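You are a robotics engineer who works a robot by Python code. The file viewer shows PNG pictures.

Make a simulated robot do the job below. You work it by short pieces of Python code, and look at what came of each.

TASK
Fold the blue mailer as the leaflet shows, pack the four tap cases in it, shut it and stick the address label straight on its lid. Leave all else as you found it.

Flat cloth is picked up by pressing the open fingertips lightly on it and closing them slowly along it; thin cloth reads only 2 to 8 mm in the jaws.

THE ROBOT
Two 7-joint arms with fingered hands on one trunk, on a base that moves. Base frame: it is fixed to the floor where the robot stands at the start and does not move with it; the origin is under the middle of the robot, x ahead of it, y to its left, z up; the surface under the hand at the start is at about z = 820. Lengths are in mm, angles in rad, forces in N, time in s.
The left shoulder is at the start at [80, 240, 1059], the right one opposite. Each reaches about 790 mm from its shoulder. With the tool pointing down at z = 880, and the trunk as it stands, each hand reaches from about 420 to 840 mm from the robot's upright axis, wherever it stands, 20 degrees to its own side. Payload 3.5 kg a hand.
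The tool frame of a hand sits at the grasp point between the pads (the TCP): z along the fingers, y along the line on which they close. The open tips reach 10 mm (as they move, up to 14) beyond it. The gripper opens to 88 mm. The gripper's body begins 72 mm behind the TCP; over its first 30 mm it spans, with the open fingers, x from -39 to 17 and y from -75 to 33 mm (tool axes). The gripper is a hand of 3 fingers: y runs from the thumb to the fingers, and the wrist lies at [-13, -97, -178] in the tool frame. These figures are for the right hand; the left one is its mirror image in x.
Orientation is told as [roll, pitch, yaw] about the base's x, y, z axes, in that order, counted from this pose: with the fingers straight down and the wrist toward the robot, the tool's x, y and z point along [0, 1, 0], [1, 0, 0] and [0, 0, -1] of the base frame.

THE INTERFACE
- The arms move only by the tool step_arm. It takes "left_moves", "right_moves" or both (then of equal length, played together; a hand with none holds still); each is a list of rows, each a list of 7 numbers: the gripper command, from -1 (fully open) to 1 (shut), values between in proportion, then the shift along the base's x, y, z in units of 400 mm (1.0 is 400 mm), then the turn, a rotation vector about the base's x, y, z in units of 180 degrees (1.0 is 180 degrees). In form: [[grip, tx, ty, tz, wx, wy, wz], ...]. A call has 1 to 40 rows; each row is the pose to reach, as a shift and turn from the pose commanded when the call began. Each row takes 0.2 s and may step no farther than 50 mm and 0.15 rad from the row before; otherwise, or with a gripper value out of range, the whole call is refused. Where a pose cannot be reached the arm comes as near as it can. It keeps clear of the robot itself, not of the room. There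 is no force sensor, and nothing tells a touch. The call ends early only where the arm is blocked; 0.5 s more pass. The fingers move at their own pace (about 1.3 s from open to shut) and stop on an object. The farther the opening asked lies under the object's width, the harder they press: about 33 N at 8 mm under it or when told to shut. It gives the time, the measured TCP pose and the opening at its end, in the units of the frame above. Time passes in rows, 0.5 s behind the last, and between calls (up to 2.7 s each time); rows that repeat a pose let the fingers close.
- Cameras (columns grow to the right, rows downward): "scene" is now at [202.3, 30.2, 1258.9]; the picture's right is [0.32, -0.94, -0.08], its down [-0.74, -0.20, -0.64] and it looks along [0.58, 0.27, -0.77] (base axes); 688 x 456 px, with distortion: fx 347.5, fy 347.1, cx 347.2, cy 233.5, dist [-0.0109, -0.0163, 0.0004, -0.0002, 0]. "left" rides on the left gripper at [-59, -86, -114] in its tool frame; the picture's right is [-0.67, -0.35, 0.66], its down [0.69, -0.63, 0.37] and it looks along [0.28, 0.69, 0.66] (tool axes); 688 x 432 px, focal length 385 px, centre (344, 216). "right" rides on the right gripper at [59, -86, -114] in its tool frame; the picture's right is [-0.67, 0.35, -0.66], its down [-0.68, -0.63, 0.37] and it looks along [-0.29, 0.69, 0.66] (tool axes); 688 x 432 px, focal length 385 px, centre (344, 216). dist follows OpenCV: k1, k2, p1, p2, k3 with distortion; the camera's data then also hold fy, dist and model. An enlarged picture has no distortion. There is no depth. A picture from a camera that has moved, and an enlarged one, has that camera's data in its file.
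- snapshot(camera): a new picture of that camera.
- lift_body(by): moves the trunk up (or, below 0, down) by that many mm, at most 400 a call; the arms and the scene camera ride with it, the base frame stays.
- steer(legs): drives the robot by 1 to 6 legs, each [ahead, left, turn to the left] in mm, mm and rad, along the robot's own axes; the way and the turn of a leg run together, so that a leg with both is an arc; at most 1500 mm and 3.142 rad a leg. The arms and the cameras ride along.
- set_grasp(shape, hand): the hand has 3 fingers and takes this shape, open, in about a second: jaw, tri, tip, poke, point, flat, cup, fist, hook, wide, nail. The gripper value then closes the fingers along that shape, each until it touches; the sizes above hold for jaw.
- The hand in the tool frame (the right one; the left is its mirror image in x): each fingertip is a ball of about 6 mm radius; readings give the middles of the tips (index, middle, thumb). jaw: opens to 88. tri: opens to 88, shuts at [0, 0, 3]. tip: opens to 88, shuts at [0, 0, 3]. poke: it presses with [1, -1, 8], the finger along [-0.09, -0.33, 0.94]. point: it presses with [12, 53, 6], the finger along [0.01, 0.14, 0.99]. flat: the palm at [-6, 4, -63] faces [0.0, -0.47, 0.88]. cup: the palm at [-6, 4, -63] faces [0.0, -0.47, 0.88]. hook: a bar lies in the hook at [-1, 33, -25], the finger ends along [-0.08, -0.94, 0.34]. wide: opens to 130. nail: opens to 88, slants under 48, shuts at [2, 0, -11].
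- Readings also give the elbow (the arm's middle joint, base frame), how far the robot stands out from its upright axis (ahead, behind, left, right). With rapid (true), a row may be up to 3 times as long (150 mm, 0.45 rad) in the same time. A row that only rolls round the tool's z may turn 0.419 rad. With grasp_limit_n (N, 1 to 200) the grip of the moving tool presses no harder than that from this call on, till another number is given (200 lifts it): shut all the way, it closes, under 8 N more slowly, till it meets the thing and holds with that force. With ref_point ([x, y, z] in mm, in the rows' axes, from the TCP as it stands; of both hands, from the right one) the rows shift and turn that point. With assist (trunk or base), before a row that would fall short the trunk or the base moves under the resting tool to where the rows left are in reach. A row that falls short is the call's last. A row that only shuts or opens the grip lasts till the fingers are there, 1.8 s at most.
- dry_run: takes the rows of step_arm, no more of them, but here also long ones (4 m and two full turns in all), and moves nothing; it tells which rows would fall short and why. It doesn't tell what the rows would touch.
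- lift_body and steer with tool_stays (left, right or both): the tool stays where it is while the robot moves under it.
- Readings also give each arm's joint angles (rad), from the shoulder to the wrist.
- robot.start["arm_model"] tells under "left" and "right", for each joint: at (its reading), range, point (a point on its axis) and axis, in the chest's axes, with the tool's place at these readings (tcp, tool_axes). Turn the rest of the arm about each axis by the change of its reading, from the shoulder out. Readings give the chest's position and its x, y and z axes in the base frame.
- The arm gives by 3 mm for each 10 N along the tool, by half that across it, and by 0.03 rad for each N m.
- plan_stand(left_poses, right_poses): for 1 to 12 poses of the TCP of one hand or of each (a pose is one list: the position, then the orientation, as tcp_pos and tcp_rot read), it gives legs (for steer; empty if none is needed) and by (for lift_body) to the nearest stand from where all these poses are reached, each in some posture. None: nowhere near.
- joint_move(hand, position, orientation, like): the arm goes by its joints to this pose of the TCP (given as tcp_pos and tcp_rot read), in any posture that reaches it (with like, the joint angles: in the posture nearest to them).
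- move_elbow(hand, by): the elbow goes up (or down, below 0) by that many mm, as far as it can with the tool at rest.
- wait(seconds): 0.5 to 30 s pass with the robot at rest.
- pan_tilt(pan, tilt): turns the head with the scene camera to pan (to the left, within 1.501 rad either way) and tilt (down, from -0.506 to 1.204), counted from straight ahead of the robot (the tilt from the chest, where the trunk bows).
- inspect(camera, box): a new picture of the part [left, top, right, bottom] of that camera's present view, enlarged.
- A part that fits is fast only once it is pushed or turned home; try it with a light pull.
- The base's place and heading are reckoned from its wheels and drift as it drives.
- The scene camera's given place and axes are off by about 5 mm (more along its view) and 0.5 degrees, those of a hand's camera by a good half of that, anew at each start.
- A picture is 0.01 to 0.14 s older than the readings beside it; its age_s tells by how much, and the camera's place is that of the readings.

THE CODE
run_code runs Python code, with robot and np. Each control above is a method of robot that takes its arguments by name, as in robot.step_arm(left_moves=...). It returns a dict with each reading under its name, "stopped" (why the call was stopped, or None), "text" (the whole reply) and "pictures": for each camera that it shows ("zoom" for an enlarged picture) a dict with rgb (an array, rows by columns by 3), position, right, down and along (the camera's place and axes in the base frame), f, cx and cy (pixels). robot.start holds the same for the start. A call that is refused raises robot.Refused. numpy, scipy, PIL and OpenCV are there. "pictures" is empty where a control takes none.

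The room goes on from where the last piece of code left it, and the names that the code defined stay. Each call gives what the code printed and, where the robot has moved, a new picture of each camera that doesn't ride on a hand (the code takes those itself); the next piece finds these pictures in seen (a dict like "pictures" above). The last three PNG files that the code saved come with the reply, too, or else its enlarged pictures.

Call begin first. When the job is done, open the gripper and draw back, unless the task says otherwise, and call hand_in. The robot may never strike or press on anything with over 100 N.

Request:
begin()

```text
The code runs in /workdir/runs/start0.
clock: 0.0
left_tcp_pos: [388.3, 403.6, 1105.8]
left_tcp_rot: [-0.001, -0.001, 0.0]
left_width: 87.8
left_shape: jaw
left_fingertips: [[-4.3, 48.6, 2.0], [8.9, 50.0, 3.3], [-0.3, -50.2, 1.6]]
left_joint angles: [-0.087, 1.655, 1.121, 2.051, 2.384, -2.047, 1.23]
left_elbow: [101.2, 539.6, 1104.0]
right_tcp_pos: [521.7, -403.2, 1056.2]
right_tcp_rot: [0.001, 0.001, 0.001]
right_width: 87.3
right_shape: jaw
right_fingertips: [[5.1, 48.2, 1.3], [-8.4, 50.0, 2.9], [-0.2, -49.7, 0.6]]
right_joint angles: [0.986, 1.737, -0.295, 1.824, 2.042, -1.602, 0.97]
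right_elbow: [174.7, -524.5, 1129.5]
trunk travel left (down, up): [-150.0, 305.0]
robot x, y, heading: [0.8, -2.4, 0.004]
stands out: [584.0, 234.0, 605.0, 589.0]
chest position: [45.6, 0.3, 1067.7]
chest axes: [[0.9697, 0.0, -0.2445], [0.0, 1.0, -0.0001], [0.2445, 0.0001, 0.9697]]
head pan, tilt: [0.342, 0.642]
at 0 s; pictures: scene
```

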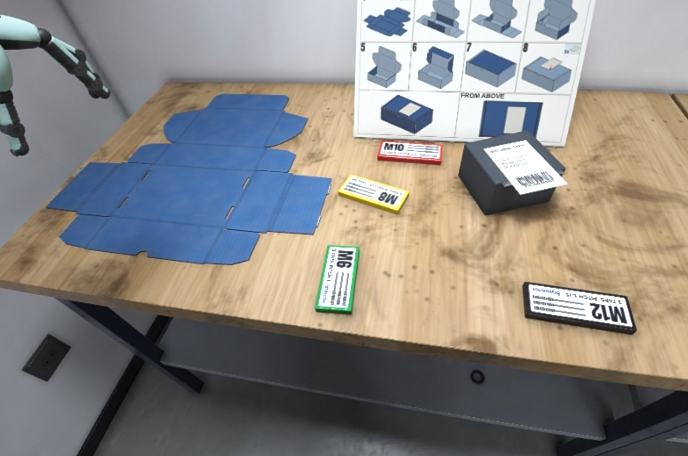

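```python
import json
print({k:(v if k not in('pictures',) else list(v.keys())) for k,v in robot.start.items() if k!='text'})
print([m for m in dir(robot) if not m.startswith('_')])
r=robot.pan_tilt(pan=0.1,tilt=0.35)
print(r['text'])
```

```text
{'stopped': None, 'clock': 0.0, 'left_tcp_pos': [388.3, 403.6, 1105.8], 'left_tcp_rot': [-0.001, -0.001, 0.0], 'left_width': 87.8, 'left_shape': 'jaw', 'left_fingertips': [[-4.3, 48.6, 2.0], [8.9, 50.0, 3.3], [-0.3, -50.2, 1.6]], 'left_joint angles': [-0.087, 1.655, 1.121, 2.051, 2.384, -2.047, 1.23], 'left_elbow': [101.2, 539.6, 1104.0], 'right_tcp_pos': [521.7, -403.2, 1056.2], 'right_tcp_rot': [0.001, 0.001, 0.001], 'right_width': 87.3, 'right_shape': 'jaw', 'right_fingertips': [[5.1, 48.2, 1.3], [-8.4, 50.0, 2.9], [-0.2, -49.7, 0.6]], 'right_joint angles': [0.986, 1.737, -0.295, 1.824, 2.042, -1.602, 0.97], 'right_elbow': [174.7, -524.5, 1129.5], 'trunk travel left (down, up)': [-150.0, 305.0], 'robot x, y, heading': [0.8, -2.4, 0.004], 'stands out': [584.0, 234.0, 605.0, 589.0], 'chest position': [45.6, 0.3, 1067.7], 'chest axes': [[0.9697, 0.0, -0.2445], [0.0, 1.0, -0.0001], [0.2445, 0.0001, 0.9697]], 'head pan, tilt': [0.342, 0.642], 'pictures': ['scene', 'right', 'left'], 'arm_model': {'left': {'at': [-0.08779, 1.6537, 1.12015, 2.05006, 2.38342, -2.0471, 1.22976], 'range': [[-1.15192, 2.96706], [-0.40143, 2.56563], [-2.56563, 2.56563], [0.03491, 2.51327], [-2.86234, 2.86234], [-2.86234, 2.86234], [-3.00197, 3.00197]], 'point': [[36.8, 172.9, 0.7], [35.1, 240.3, 0.7], [33.3, 330.3, 8.3], [44.0, 538.5, 50.7], [92.4, 516.2, 130.5], [181.8, 416.1, 271.1], [224.7, 416.1, 236.7]], 'axis': [[0.0008, -0.9553, -0.2956], [0.9964, 0.0259, -0.081], [0.0191, -0.9963, -0.0836], [0.8608, 0.059, -0.5055], [-0.4601, 0.5147, -0.7234], [-0.9009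, -0.2889, -0.3239], [-0.7801, 0.0001, 0.6256]], 'slides': [False, False, False, False, False, False, False], 'tcp': [319.5, 403.4, 122.6], 'tool_axes': [[0.0006, 1.0, 0.0006], [0.9691, -0.0007, 0.2466], [0.2466, 0.0005, -0.9691]]}, 'right': {'at': [0.98663, 1.7359, -0.29461, 1.82387, 2.04151, -1.60151, 0.97093], 'range': [[-1.15192, 2.96706], [-0.40143, 2.56563], [-2.56563, 2.56563], [0.03491, 2.51327], [-2.86234, 2.86234], [-2.86234, 2.86234], [-3.00197, 3.00197]], 'point': [[36.8, -173.1, 0.6], [53.4, -237.8, 9.2], [63.5, -325.3, 29.3], [109.1, -523.0, 93.5], [183.1, -506.2, 152.3], [321.8, -416.4, 254.7], [364.7, -416.4, 220.3]], 'axis': [[-0.0008, -0.9554, 0.2955], [-0.5493, -0.2465, -0.7984], [0.1115, -0.9686, 0.2223], [-0.633, 0.1032, 0.7673], [0.7138, 0.4616, 0.5267], [0.837, -0.4896, 0.2444], [0.7801, -0.0002, -0.6256]], 'slides': [False, False, False, False, False, False, False], 'tcp': [459.6, -403.8, 106.2], 'tool_axes': [[0.0007, 1.0, 0.0006], [0.9691, -0.0009, 0.2465], [0.2465, 0.0004, -0.9691]]}}}
['Refused', 'start']
clock: 1.2
left_tcp_pos: [388.0, 403.8, 1105.7]
left_tcp_rot: [-0.001, 0.001, 0.0]
left_width: 87.8
left_shape: jaw
left_fingertips: [[-4.3, 48.6, 2.0], [8.9, 50.0, 3.3], [-0.3, -50.2, 1.6]]
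left_joint angles: [-0.089, 1.653, 1.122, 2.049, 2.386, -2.049, 1.23]
left_elbow: [101.2, 539.6, 1104.0]
right_tcp_pos: [521.9, -403.4, 1056.2]
right_tcp_rot: [0.001, 0.003, -0.001]
right_width: 87.3
right_shape: jaw
right_fingertips: [[5.1, 48.2, 1.3], [-8.4, 50.0, 2.9], [-0.2, -49.7, 0.6]]
right_joint angles: [0.988, 1.735, -0.295, 1.822, 2.042, -1.604, 0.97]
right_elbow: [174.7, -524.5, 1129.5]
trunk travel left (down, up): [-150.0, 305.0]
robot x, y, heading: [0.8, -2.4, 0.004]
stands out: [585.0, 234.0, 605.0, 589.0]
chest position: [45.7, 0.2, 1067.7]
chest axes: [[0.9696, 0.0, -0.2446], [0.0, 1.0, 0.0], [0.2446, 0.0, 0.9696]]
head pan, tilt: [0.098, 0.353]
at 1 s; pictures: scene
```

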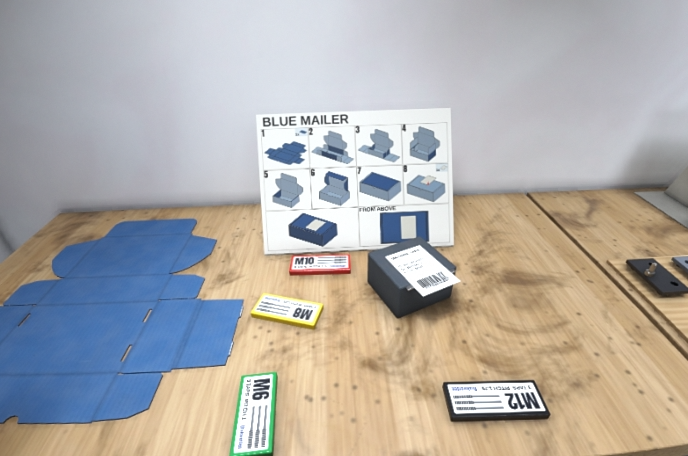

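```python
from PIL import Image
import cv2
def save(p,name):
    Image.fromarray(np.asarray(p['rgb']).astype(np.uint8)).save(name)
def zoom(cam,box,name):
    r=robot.inspect(camera=cam,box=box)
    p=r['pictures']['zoom']; save(p,name); return p
p=zoom('scene',[255,115,360,185],'a.png'); print(p['rgb'].shape,{k:v for k,v in p.items() if k!='rgb'})
zoom('scene',[350,112,455,182],'b.png')
zoom('scene',[255,160,460,260],'c.png')
```

```text
(452, 688, 3) {'position': array([ 220. ,    9.6, 1282.5]), 'right': array([ 0.0954, -0.9952, -0.024 ]), 'down': array([-0.5625, -0.034 , -0.8261]), 'along': array([ 0.8213,  0.0923, -0.5631]), 'f': 2230.0, 'cx': 599.2, 'cy': 763.7, 'age_s': 0.106}
at 1 s; pictures: a.png, b.png, c.png
```

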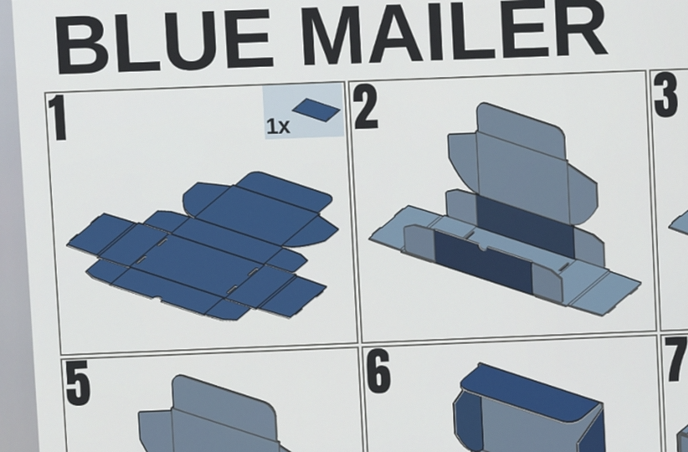

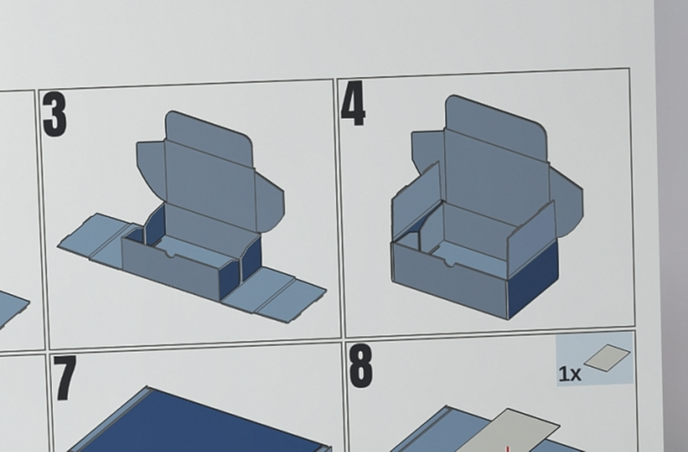

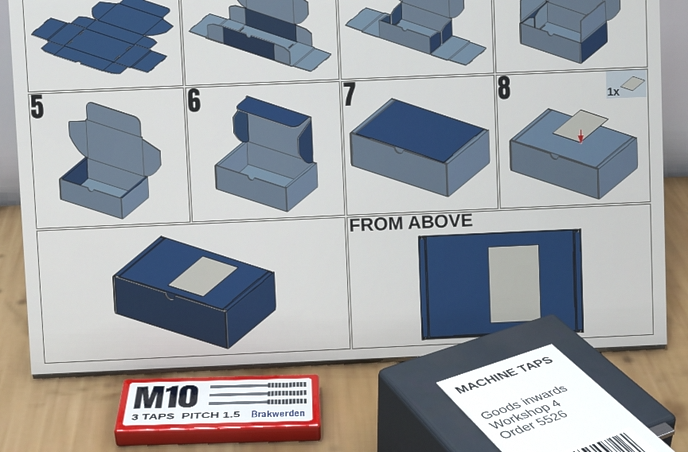

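```python
zoom('scene',[258,165,358,215],'a.png')
zoom('scene',[352,160,452,250],'b.png')
zoom('scene',[355,120,452,170],'c.png')
```

```text
at 1 s; pictures: a.png, b.png, c.png
```

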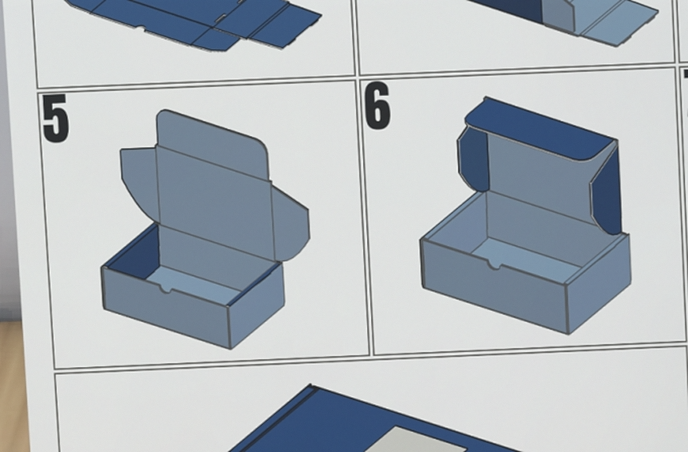

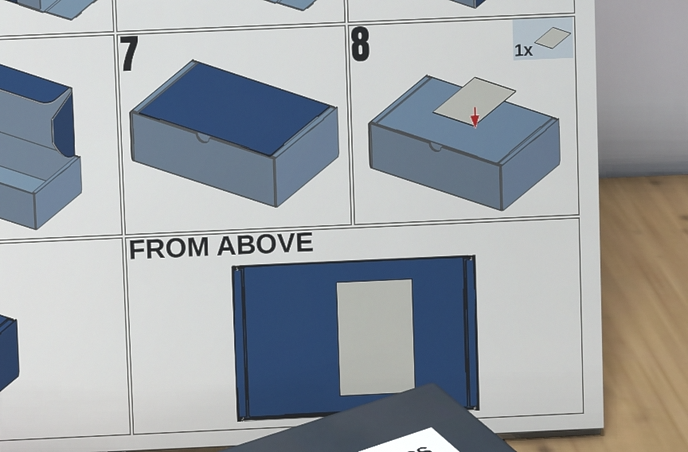

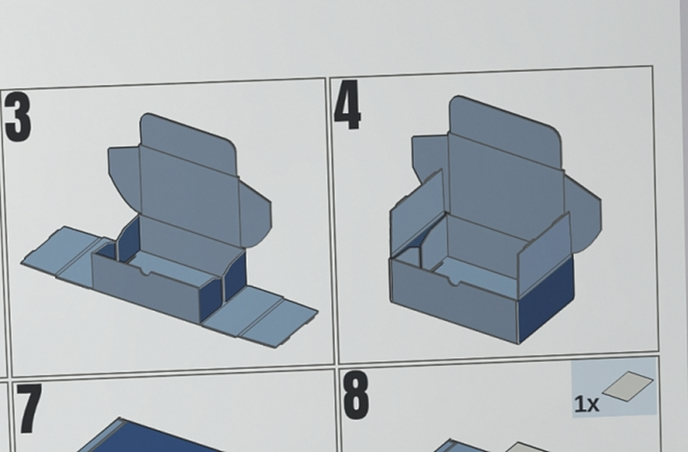

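```python
r=robot.pan_tilt(pan=0.65,tilt=0.65)
p=r['pictures']['scene']; print({k:v for k,v in p.items() if k!='rgb'})
```

```text
Traceback (most recent call last):
  File "code4", line 2, in <module>
    p=r['pictures']['scene']; print({k:v for k,v in p.items() if k!='rgb'})
      ~~~~~~~~~~~~~^^^^^^^^^
KeyError: 'scene'
at 3 s; pictures: scene
```

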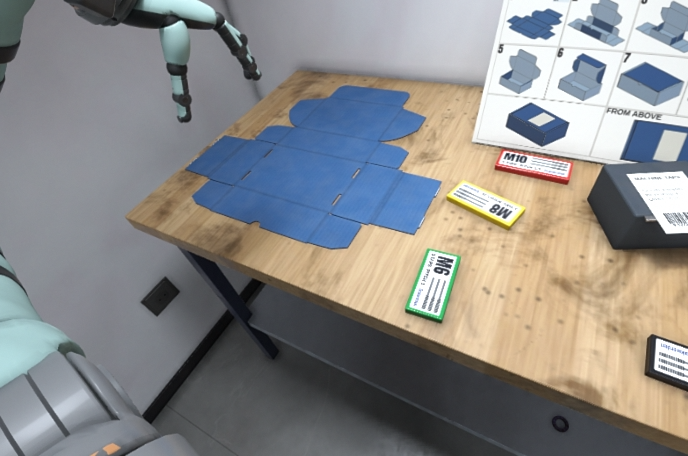

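```python
from scipy.spatial.transform import Rotation as Rot
def snap(cam):
    r=robot.snapshot(camera=cam); return r['pictures'][cam]
def ray(p,u,v):
    fx=p['f']; fy=p.get('fy',fx)
    if p.get('dist') is not None:
        K=np.array([[fx,0,p['cx']],[0,fy,p['cy']],[0,0,1.]])
        x,y=cv2.undistortPoints(np.array([[[u,v]]],float),K,np.array(p['dist'],float))[0,0]
    else: x=(u-p['cx'])/fx; y=(v-p['cy'])/fy
    return np.array(p['right'])*x+np.array(p['down'])*y+np.array(p['along'])
def onz(p,u,v,z=820):
    d=ray(p,u,v); o=np.array(p['position']); return o+d*(z-o[2])/d[2]
def proj(p,P):
    P=np.atleast_2d(np.array(P,float))-np.array(p['position'])
    c=np.stack([P@np.array(p['right']),P@np.array(p['down']),P@np.array(p['along'])],1)
    x=c[:,0]/c[:,2]; y=c[:,1]/c[:,2]
    if p.get('dist') is not None:
        k1,k2,p1,p2,k3=p['dist']; r2=x*x+y*y; f=1+k1*r2+k2*r2*r2+k3*r2**3
        x,y=x*f+2*p1*x*y+p2*(r2+2*x*x), y*f+p1*(r2+2*y*y)+2*p2*x*y
    return np.stack([x*p['f']+p['cx'],y*p.get('fy',p['f'])+p['cy']],1)
def ortho(p,x0,x1,y0,y1,z=820,s=1.5,name=None,grid=50):
    # image: up=+x, left=+y
    H=int((x1-x0)*s);W=int((y1-y0)*s)
    X,Y=np.meshgrid(x1-np.arange(H)/s,y1-np.arange(W)/s,indexing='ij')
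    uv=proj(p,np.stack([X.ravel(),Y.ravel(),np.full(X.size,z)],1)).astype(np.float32)
    im=cv2.remap(np.asarray(p['rgb']).astype(np.uint8),uv[:,0].reshape(H,W),uv[:,1].reshape(H,W),cv2.INTER_CUBIC)
    im=np.ascontiguousarray(im)
    if grid:
        for x in range(int(np.ceil(x0/grid)*grid),int(x1),grid):
            r=int((x1-x)*s); cv2.line(im,(0,r),(8,r),(255,0,0),1); cv2.putText(im,str(x),(8,r+4),0,0.35,(255,255,0),1)
            for y in range(int(np.ceil(y0/grid)*grid),int(y1),grid):
                cv2.circle(im,(int((y1-y)*s),r),1,(255,0,0),-1)
        for y in range(int(np.ceil(y0/grid)*grid),int(y1),grid):
            c=int((y1-y)*s); cv2.line(im,(c,0),(c,8),(255,0,0),1); cv2.putText(im,str(y),(c-10,18),0,0.35,(255,255,0),1)
    if name: Image.fromarray(im).save(name)
    return im
p=snap('scene'); print({k:v for k,v in p.items() if k!='rgb'})
z1=zoom('scene',[175,75,455,260],'a.png')
ortho(z1,400,950,50,700,name='b.png');
```

```text
{'position': array([ 189.3,   54.2, 1261.4]), 'right': array([ 0.5849, -0.7976, -0.1474]), 'down': array([-0.663 , -0.3654, -0.6534]), 'along': array([ 0.4673,  0.4799, -0.7425]), 'f': 347.5, 'cx': 347.2, 'cy': 233.5, 'fy': 347.1, 'dist': array([-0.0109, -0.0163,  0.0004, -0.0002,  0.    ]), 'model': 'radial', 'age_s': 0.109}
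at 3 s; pictures: a.png, b.png
```

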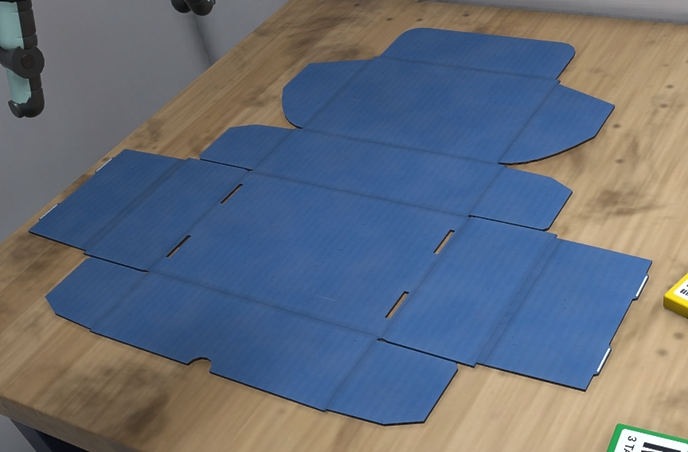

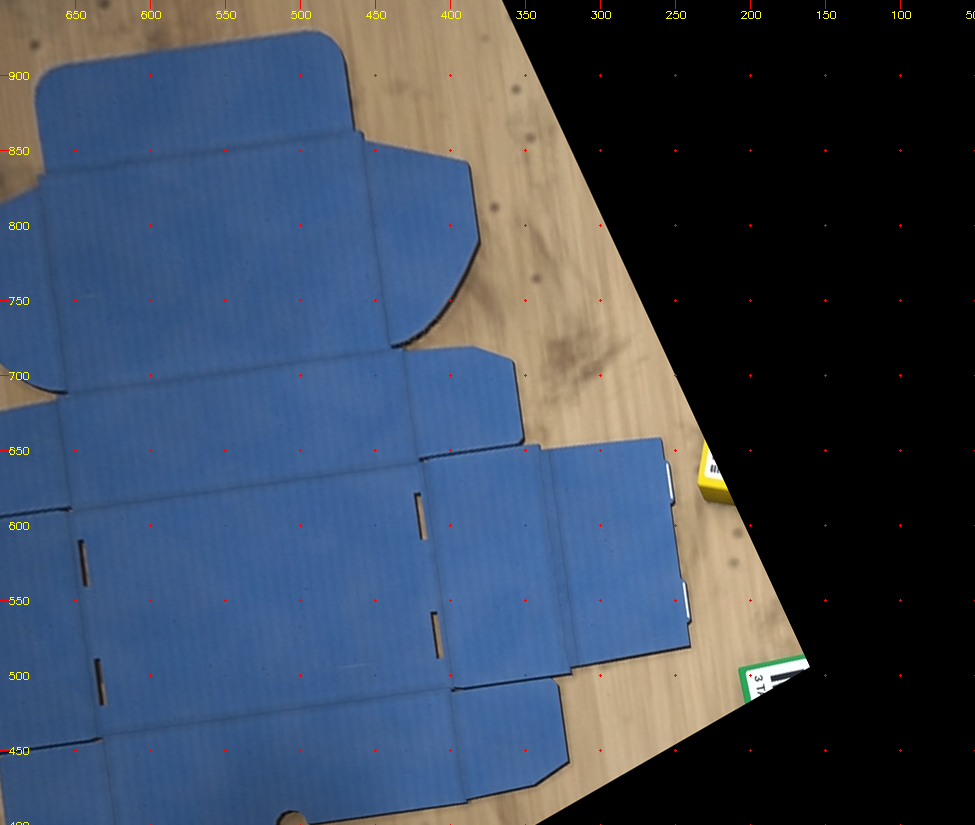

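```python
ortho(p,200,1100,-100,1000,s=0.9,name='a.png',grid=100)
p0=robot.start['pictures']['scene']
ortho(p0,200,1100,-500,600,s=0.9,name='b.png',grid=100)
save(snap('left'),'c.png')
```

```text
at 3 s; pictures: a.png, b.png, c.png
```

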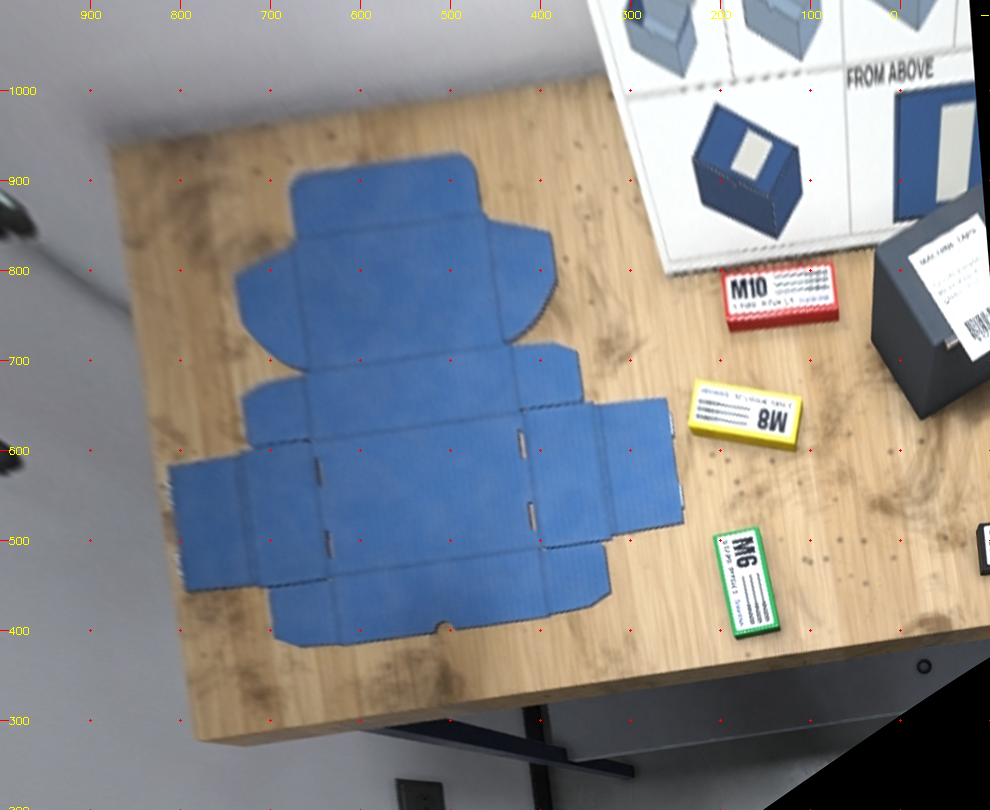

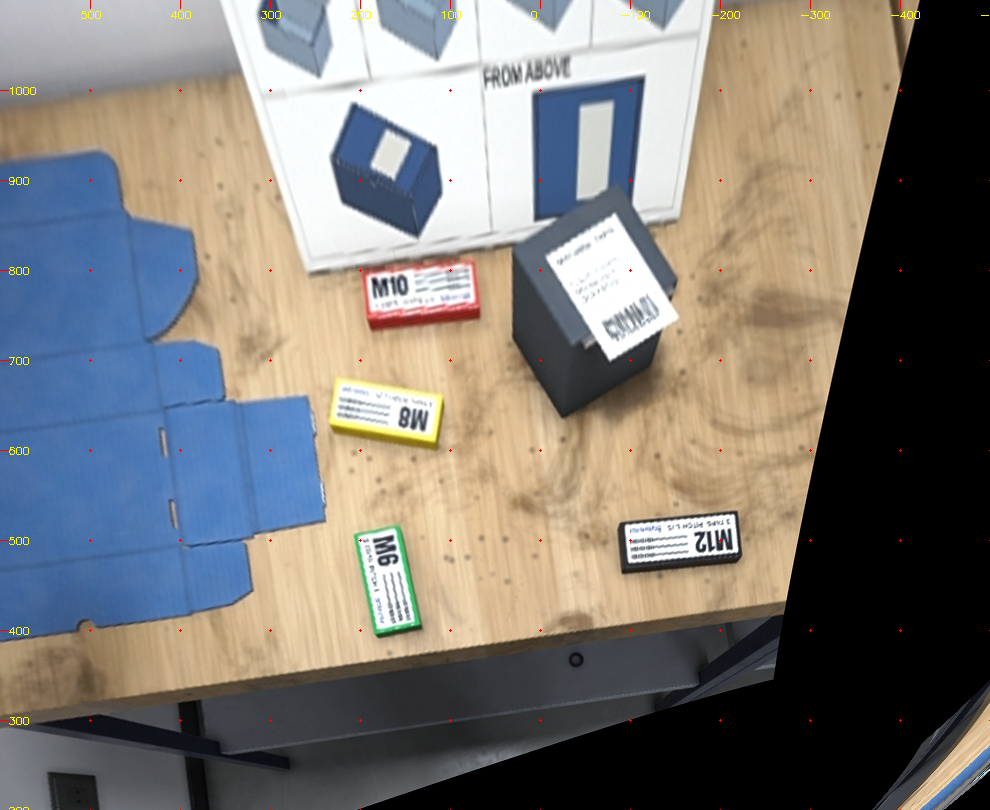

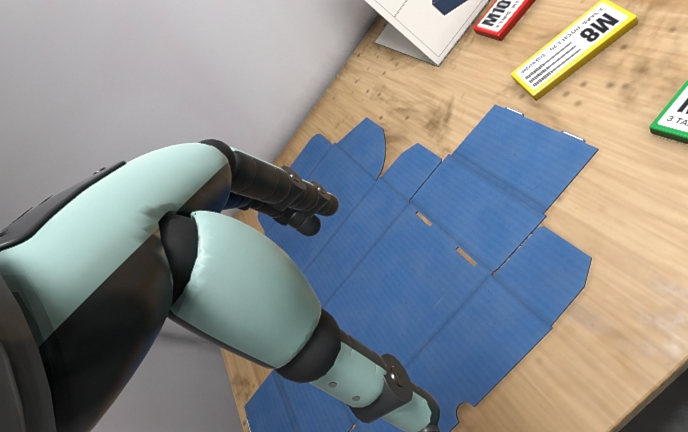

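```python
robot.pan_tilt(pan=1.2,tilt=0.9)
pa=snap('scene'); save(pa,'a.png')
robot.pan_tilt(pan=0.9,tilt=0.1)
pb=snap('scene'); save(pb,'b.png')
robot.pan_tilt(pan=0.4,tilt=1.1)
pc=snap('scene');
```

```text
at 7 s; pictures: scene, a.png, b.png
```

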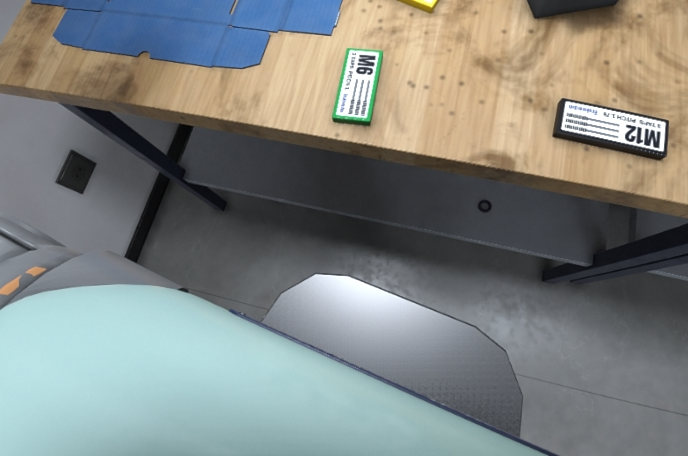

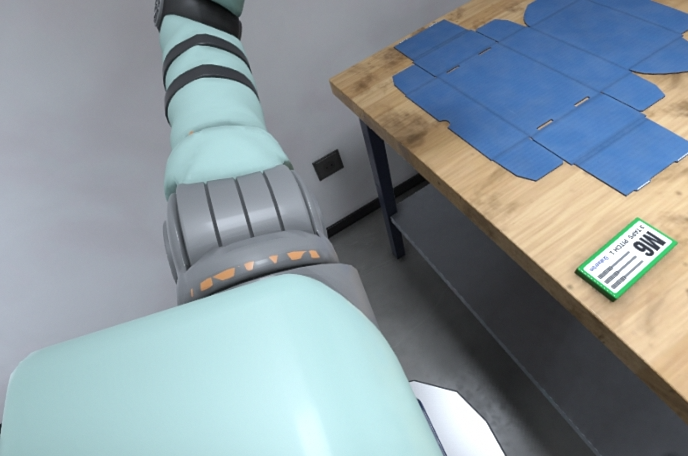

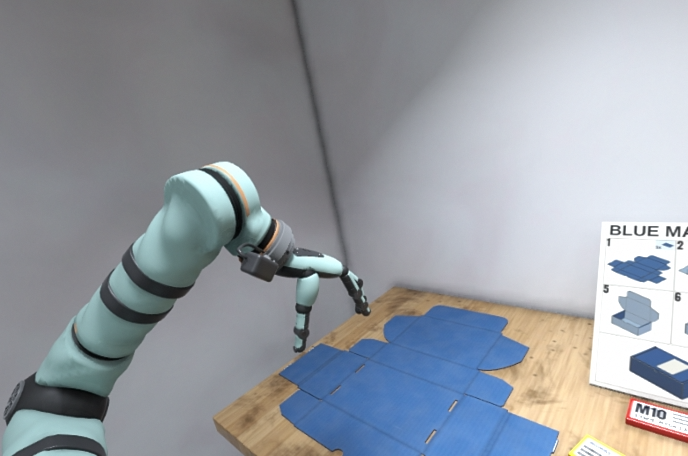

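```python
np.set_printoptions(precision=1,suppress=True)
print('wall base',onz(pa,335,237,0),onz(pa,380,207,0),onz(pa,425,183,0), onz(pc,137,260,0),onz(pc,190,130,0))
print('leg',onz(pa,400,258,0),onz(pc,224,210,0),onz(pc,548,281,0))
print('base',onz(pc,316,274,250),onz(pc,350,276,250),onz(pc,476,325,250),onz(pc,522,392,250))
def tri(*obs):
    A=np.zeros((3,3));b=np.zeros(3)
    for p,u,v in obs:
        d=ray(p,u,v);d/=np.linalg.norm(d);M=np.eye(3)-np.outer(d,d);A+=M;b+=M@np.array(p['position'])
    X=np.linalg.solve(A,b)
    return X,[float(np.linalg.norm(proj(p,X)[0]-[u,v]).round(1)) for p,u,v in obs]
pl=snap('left')
print(tri((pl,598,149),(z1,586,390)),tri((pl,495,105),(z1,652,261)),tri((pl,591,258),(z1,424,422)))
ortho(pl,350,950,150,850,s=1.3,name='a.png');
ortho(z1,350,950,150,850,s=1.3,name='b.png');
```

```text
wall base [129.  973.1   0. ] [ 371.  1017.1    0. ] [ 606.2 1031.5    0. ] [ 24.4 970.5   0. ] [ 589.3 1038.9    0. ]
leg [332.1 738.9   0. ] [327.3 735.3   0. ] [ 501.8 -448.     0. ]
base [219.5 244.2 250. ] [250.2 151.1 250. ] [ 253.  -210.6  250. ] [ 138.3 -366.   250. ]
(array([521.5, 238.8, 821.5]), [2.3, 3.4]) (array([661.6, 259.6, 820.3]), [2.1, 3.7]) (array([443.9, 320.3, 820.1]), [1.7, 2.2])
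at 7 s; pictures: a.png, b.png
```

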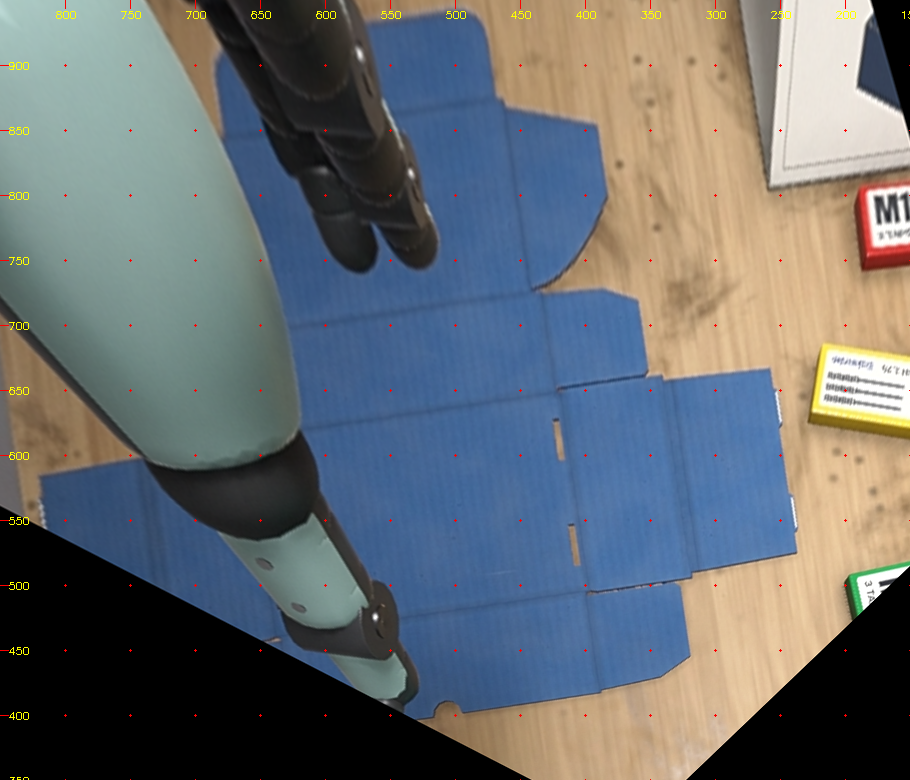

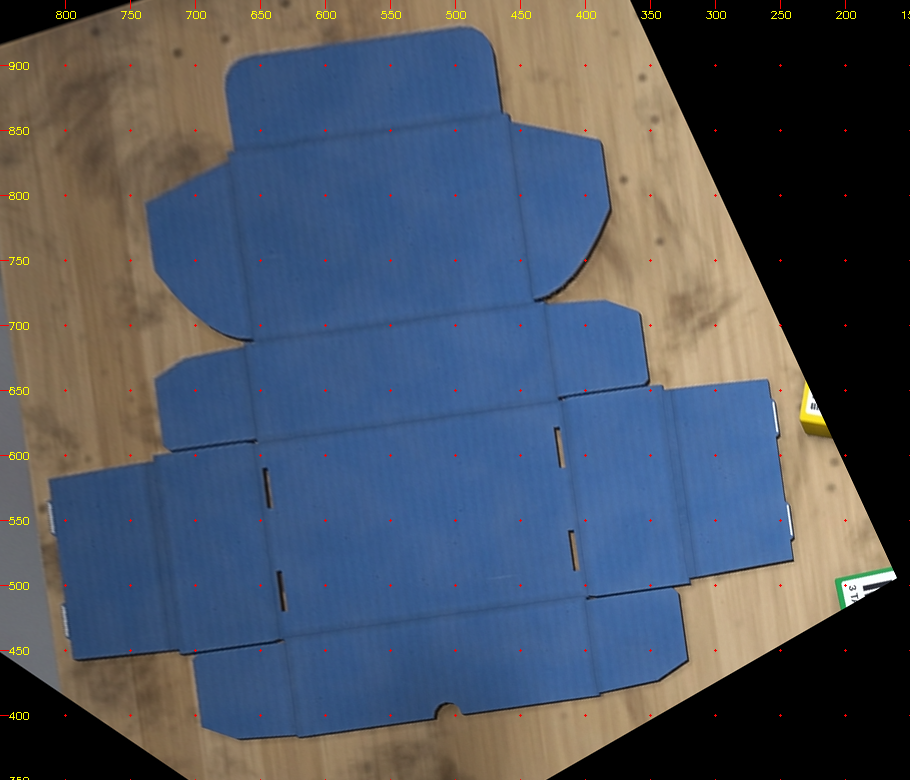

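```python
R0=np.array([[0,1,0],[1,0,0],[0,0,-1.]]).T
def rpy2R(rpy): return Rot.from_euler('xyz',rpy).as_matrix()@R0
def R2rpy(R): return Rot.from_matrix(R@R0.T).as_euler('xyz')
S={'last':None}
cmd={}
def upd(r):
    S['last']=r; return r
def meas(h):
    r=S['last']; return np.array(r[h+'_tcp_pos'],float),rpy2R(r[h+'_tcp_rot'])
def sync(h=None):
    for k in ([h] if h else ['left','right']):
        p,R=meas(k); g=cmd[k][2] if k in cmd else -1
        cmd[k]=[p,R,g]
def status(hs=('left','right')):
    r=S['last']
    for h in hs:
        p,R=meas(h)
        e=Rot.from_matrix(R@cmd[h][1].T).as_rotvec()
        print(h,'pos',p,'err',p-cmd[h][0],'rerr',np.round(np.degrees(e),1),'w',r[h+'_width'],'elb',r[h+'_elbow'],'q',np.round(r[h+'_joint angles'],2).tolist())
    if r.get('stopped'): print('STOPPED',r['stopped'])
def interp(start,wps,step,rstep):
    pass
def plan(L,Rr,step=30,rstep=0.12):
    # L,Rr : lists of (pos,R,grip) of equal length (None entries keep value)
    W={'left':L,'right':Rr}; hs=[h for h in W if W[h] is not None]
    n=len(W[hs[0]]); cur={h:list(cmd[h]) for h in hs}; out={h:[] for h in hs}
    for i in range(n):
        tg={};k=1
        for h in hs:
            w=W[h][i]
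            if w is None: w=(None,None,None)
            w=list(w)+[None]*(3-len(w))
            t=[np.array(w[0],float) if w[0] is not None else cur[h][0], w[1] if w[1] is not None else cur[h][1], w[2] if w[2] is not None else cur[h][2]]
            rv=Rot.from_matrix(t[1]@cur[h][1].T).as_rotvec()
            k=max(k,int(np.ceil(np.linalg.norm(t[0]-cur[h][0])/step-1e-6)),int(np.ceil(np.linalg.norm(rv)/rstep-1e-6)))
            tg[h]=(t,rv)
        for h in hs:
            t,rv=tg[h]
            for j in range(1,k+1):
                a=j/k
                out[h].append([cur[h][0]+(t[0]-cur[h][0])*a,Rot.from_rotvec(rv*a).as_matrix()@cur[h][1],cur[h][2]+(t[2]-cur[h][2])*a])
            cur[h]=t
    return out
def rows_of(h,poses):
    p0,Rc,_=cmd[h]
    return [[float(np.clip(g,-1,1))]+((p-p0)/400).tolist()+(Rot.from_matrix(R@Rc.T).as_rotvec()/np.pi).tolist() for p,R,g in poses]
def mv(L=None,R=None,step=30,rstep=0.12,quiet=False,**kw):
    if isinstance(L,tuple): L=[L]
    if isinstance(R,tuple): R=[R]
    out=plan(L,R,step,rstep); hs=list(out); n=len(out[hs[0]])
    for i in range(0,n,40):
        a={h+'_moves':rows_of(h,out[h][i:i+40]) for h in hs}
        r=upd(robot.step_arm(**a,**kw))
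        for h in hs: cmd[h]=list(out[h][i:i+40][-1])
        if r['stopped']:
            status(hs); print(r['text'][:600])
            for h in hs: sync(h)
            return False
    if not quiet: status(hs)
    return True
def dry(L=None,R=None,step=45,rstep=0.14):
    if isinstance(L,tuple): L=[L]
    if isinstance(R,tuple): R=[R]
    out=plan(L,R,step,rstep)
    a={h+'_moves':rows_of(h,out[h][:40]) for h in out}
    r=robot.dry_run(**a); print(r['text'][:700]); return r
upd(robot.pan_tilt(pan=0.0,tilt=0.45)); sync()
mv(R=([520,-60,1080],rpy2R([0,0,1.2]),-1))
print(S['last']['text'])
```

```text
right pos [ 519.5  -60.4 1078.9] err [-0.5 -0.4 -1.1] rerr [-0.1 -0.2 -0.1] w 87.4 elb [379.6, -360.4, 1088.5] q [1.64, 0.85, -0.59, 1.68, 2.25, -1.89, 0.61]
clock: 12.1
left_tcp_pos: [389.2, 404.8, 1104.7]
left_tcp_rot: [-0.001, 0.001, 0.0]
left_width: 87.8
left_shape: jaw
left_fingertips: [[-4.3, 48.6, 2.0], [8.9, 50.0, 3.3], [-0.3, -50.2, 1.6]]
left_joint angles: [-0.089, 1.655, 1.131, 2.049, 2.395, -2.059, 1.236]
left_elbow: [99.4, 540.8, 1103.0]
right_tcp_pos: [519.5, -60.4, 1078.9]
right_tcp_rot: [-0.004, 0.0, 1.198]
right_width: 87.4
right_shape: jaw
right_fingertips: [[5.1, 48.2, 1.3], [-8.4, 50.0, 2.9], [-0.2, -49.7, 0.6]]
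right_joint angles: [1.639, 0.853, -0.588, 1.684, 2.246, -1.887, 0.606]
right_elbow: [379.6, -360.4, 1088.5]
right joints allow a turn about the tool's z of: [2.443, -0.873]
trunk travel left (down, up): [-150.0, 305.0]
robot x, y, heading: [0.8, -2.4, 0.004]
stands out: [558.0, 234.0, 605.0, 435.0]
chest position: [47.9, 0.7, 1065.0]
chest axes: [[0.969, -0.0002, -0.2472], [0.0, 1.0, -0.0009], [0.2472, 0.0009, 0.969]]
head pan, tilt: [0.002, 0.45]
at 12 s; pictures: scene
```

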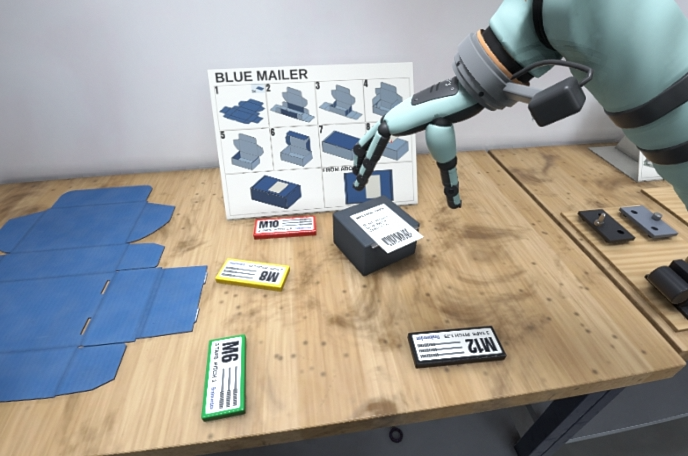

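```python
mv(R=([500,20,1200],rpy2R([0,0,1.57]),-1))
upd(robot.pan_tilt(pan=0.0,tilt=0.0))
def tile(ims,name,cols=2):
    h=max(i.shape[0] for i in ims);w=max(i.shape[1] for i in ims)
    rows=(len(ims)+cols-1)//cols
    T=np.zeros((rows*h,cols*w,3),np.uint8)
    for k,i in enumerate(ims): T[k//cols*h:k//cols*h+i.shape[0],k%cols*w:k%cols*w+i.shape[1]]=i
    Image.fromarray(T).save(name)
def zoomat(P,half,cam='scene',pic=None):
    pic=pic or snap(cam)
    u,v=proj(pic,P)[0]; H,W=pic['rgb'].shape[:2]
    hh=half*H/W
    u=np.clip(u,half,W-half); v=np.clip(v,hh,H-hh)
    return robot.inspect(camera=cam,box=[int(u-half),int(v-hh),int(u+half),int(v+hh)])['pictures']['zoom']
ims=[]
upd(robot.set_grasp(shape='nail',hand='right'))
for g in (-1,-0.05,0.5,1):
    mv(R=(None,None,g),quiet=True); r=S['last']; print(g,r['right_width'],r['right_fingertips'])
    ims.append(zoomat(cmd['right'][0]+[0,-10,40],110)['rgb'])
tile(ims,'a.png')
```

```text
right pos [ 497.    21.7 1198.7] err [-3.   1.7 -1.3] rerr [-0.1  0.  -0.1] w 87.4 elb [390.7, -255.5, 1184.9] q [2.06, 0.6, -0.66, 1.16, 2.6, -2.12, 0.4]
-1 86.1 [[-0.2, 47.8, 2.3], [-7.9, -3.0, -38.7], [-0.2, -49.7, 0.6]]
-0.05 46.5 [[0.7, 27.6, -10.2], [-8.9, -3.2, -40.4], [0.4, -30.4, -10.9]]
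0.5 21.4 [[2.0, 17.0, -10.5], [-8.3, -3.6, -38.7], [1.8, -16.8, -10.8]]
1 0.0 [[3.4, 4.0, -9.9], [-7.9, -3.1, -39.6], [1.5, -6.7, -11.7]]
at 21 s; pictures: scene, a.png
```

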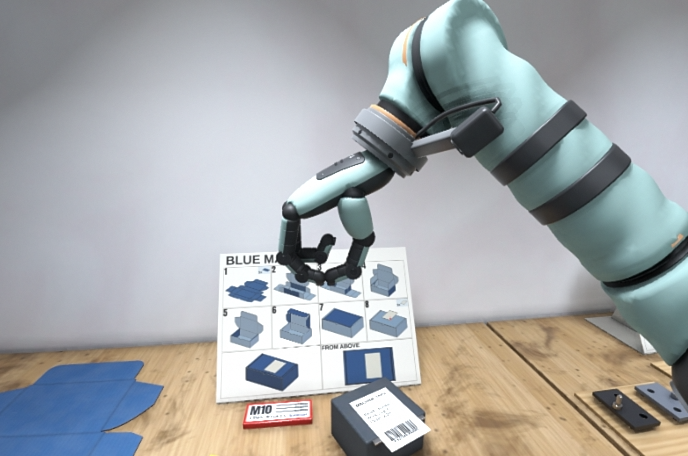

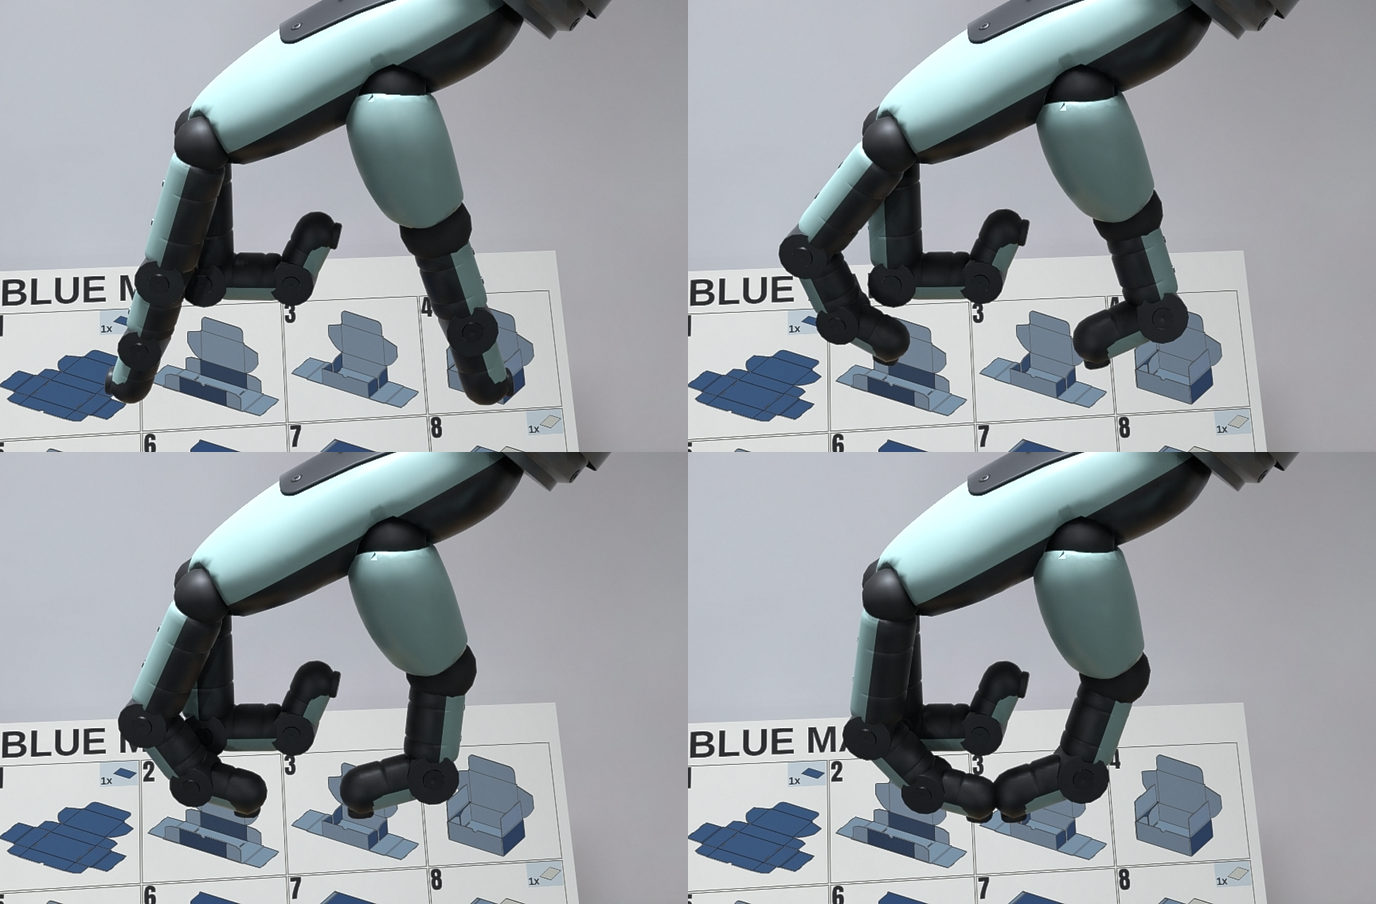

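```python
mv(R=(None,None,0.2),quiet=True); r=S['last']; print(r['right_width'],r['right_fingertips'])
zn=zoomat(cmd['right'][0]+[0,0,12],50); save(zn,'b.png')
pr=snap('right'); 
zr=zoomat(cmd['right'][0]+[0,0,12],100,cam='right',pic=pr); tile([pr['rgb'],zr['rgb']],'c.png')
ims=[]; HP={}
for sh,gs in (('jaw',(-1,1)),('point',(-1,)),('flat',(-1,)),('poke',(-1,)),('hook',(-1,)),('wide',(-1,)),('tip',(1,))):
    upd(robot.set_grasp(shape=sh,hand='right')); cmd['right'][2]=-1
    for g in gs:
        mv(R=(None,None,g),quiet=True); r=S['last']; print(sh,g,r['right_width'],r['right_fingertips'])
        z=zoomat(cmd['right'][0]+[0,0,45],135); HP[sh,g]=(z,meas('right'))
        ims.append(cv2.resize(z['rgb'],None,fx=.7,fy=.7))
tile(ims,'a.png',3)
```

```text
34.4 [[1.4, 24.6, -10.7], [-6.4, -2.7, -40.1], [0.9, -23.4, -11.0]]
jaw -1 81.4 [[4.9, 45.9, 2.5], [-8.9, 50.8, 2.9], [-0.8, -50.0, 1.4]]
jaw 1 0.0 [[5.2, 2.1, 3.9], [-9.4, 2.9, 2.5], [-0.1, -6.3, 3.1]]
point -1 0.0 [[11.6, 52.6, -0.3], [-7.9, -5.6, -47.8], [15.5, 26.6, -22.6]]
flat -1 0.0 [[10.2, 82.3, -20.6], [-8.8, 88.1, -15.7], [34.3, 47.1, -38.0]]
poke -1 0.0 [[1.7, 0.7, 3.1], [-6.6, -3.1, -38.7], [4.8, -1.9, -33.8]]
hook -1 39.9 [[6.9, 27.4, -13.6], [-9.1, 30.9, -8.5], [42.2, 41.0, -34.5]]
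wide -1 130.0 [[4.3, 69.9, -13.3], [-9.0, 70.8, -11.1], [-1.3, -71.2, -13.0]]
tip 1 0.0 [[2.5, 1.5, 2.8], [-6.7, -3.2, -39.8], [-0.7, -7.5, 3.1]]
at 43 s; pictures: scene, b.png, c.png, a.png
```

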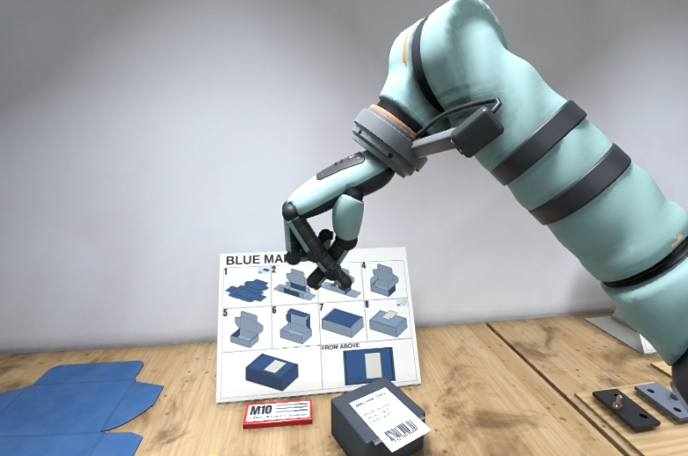

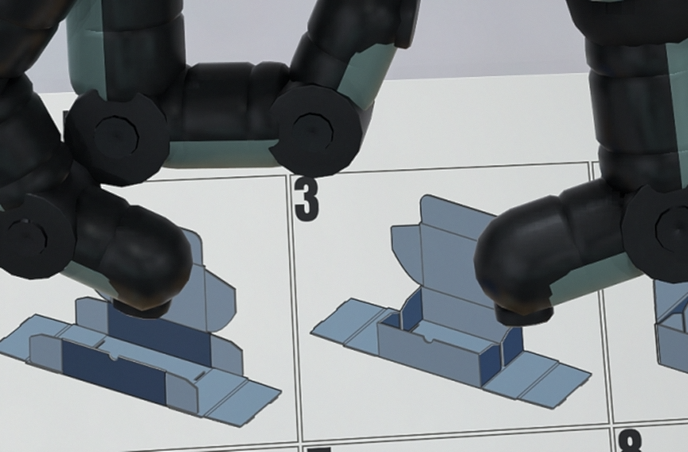

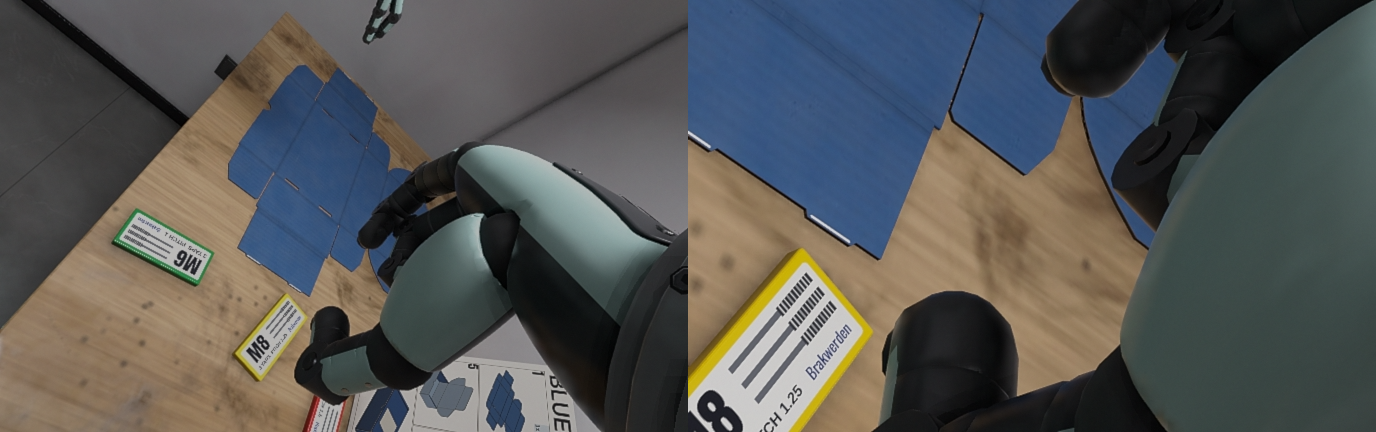

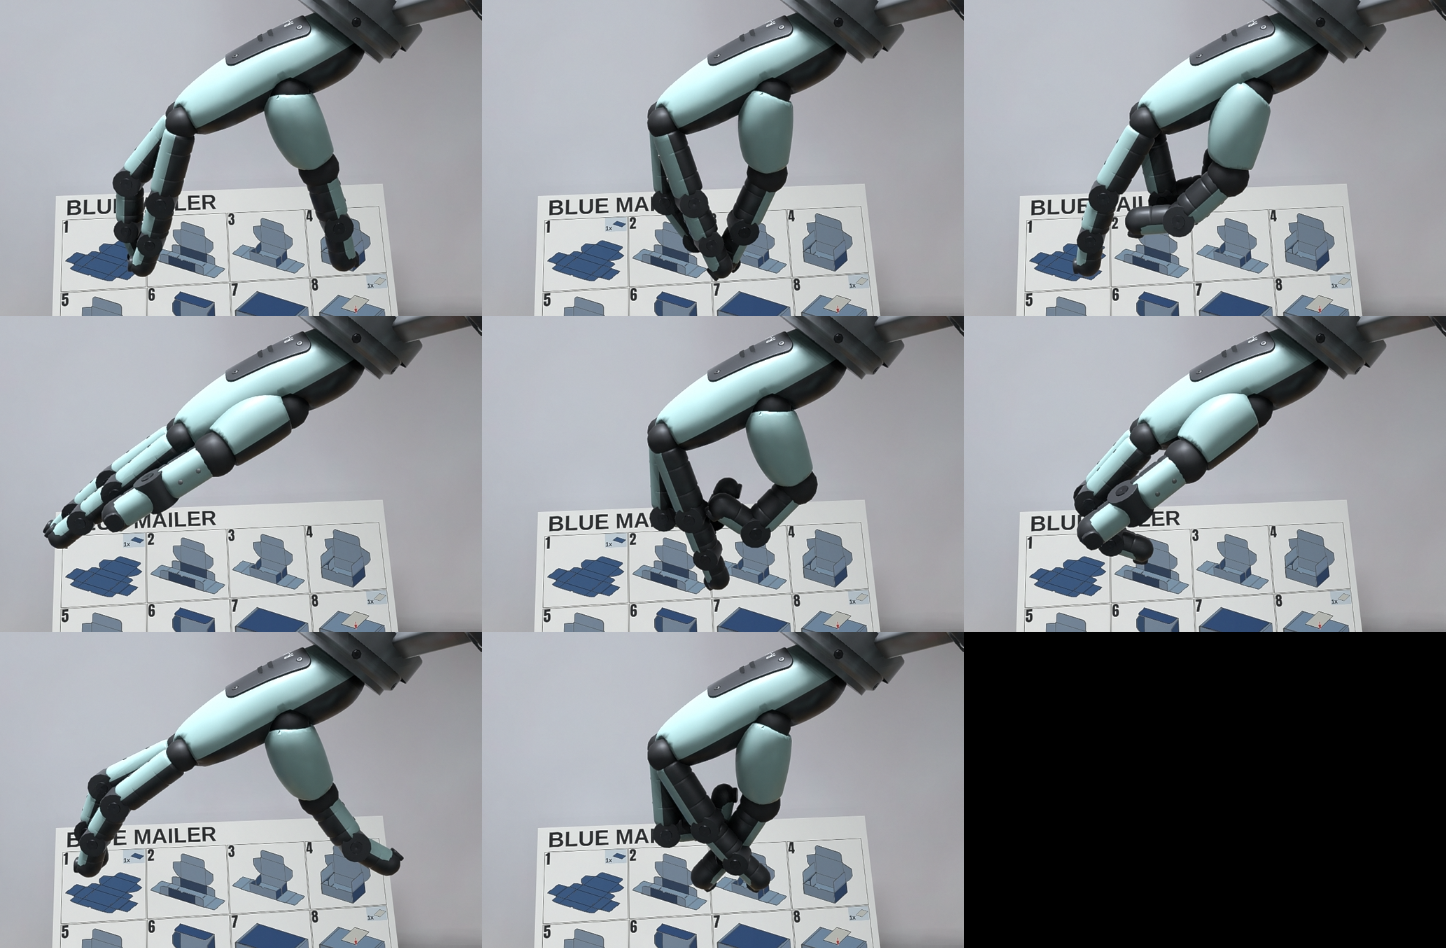

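```python
upd(robot.set_grasp(shape='jaw',hand='right')); cmd['right'][2]=-1
mv(L=([450,230,1080],rpy2R([0,0,-0.5]),-1),R=([450,-230,1080],rpy2R([0,0,0.5]),-1))
print(S['last']['stands out'])
r=upd(robot.move_elbow(hand='left',by=-100)); print(r['text'])
upd(robot.pan_tilt(pan=0.3,tilt=0.65))
```

```text
left pos [ 450.9  229.3 1081.7] err [ 0.9 -0.7  1.7] rerr [ 0.1 -0.1  0. ] w 87.8 elb [155.9, 478.1, 1227.1] q [-0.15, 2.16, 0.86, 2.05, 2.34, -1.19, 0.71]
right pos [ 446.6 -229.6 1081.3] err [-3.4  0.4  1.3] rerr [-0.1 -0.3  0.3] w 86.7 elb [223.8, -505.5, 1134.6] q [1.38, 1.58, -0.43, 2.17, 2.26, -1.71, 1.07]
[513.0, 234.0, 557.0, 573.0]
clock: 48.5
left_tcp_pos: [450.4, 229.3, 1081.2]
left_tcp_rot: [0.003, -0.001, -0.5]
left_width: 87.8
left_shape: jaw
left_fingertips: [[-4.3, 48.6, 2.0], [8.9, 50.0, 3.3], [-0.3, -50.2, 1.6]]
left_joint angles: [-1.136, 2.119, 1.932, 2.044, 2.211, -1.442, 0.874]
left_elbow: [182.5, 494.6, 1181.5]
left hand out of reach, approached as far as the arm can: row 1
right_tcp_pos: [446.6, -229.6, 1081.5]
right_tcp_rot: [-0.004, -0.003, 0.505]
right_width: 86.7
right_shape: jaw
right_fingertips: [[4.7, 48.1, 3.4], [-9.3, 49.3, 2.4], [-0.1, -50.6, 0.9]]
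right_joint angles: [1.386, 1.583, -0.429, 2.168, 2.269, -1.717, 1.068]
right_elbow: [225.3, -503.7, 1132.1]
trunk travel left (down, up): [-150.0, 305.0]
robot x, y, heading: [0.8, -2.4, 0.004]
stands out: [513.0, 234.0, 564.0, 573.0]
chest position: [47.2, -0.1, 1066.8]
chest axes: [[0.9693, 0.0, -0.246], [0.0, 1.0, 0.0], [0.246, 0.0, 0.9693]]
head pan, tilt: [0.002, -0.002]
at 50 s; pictures: scene
```

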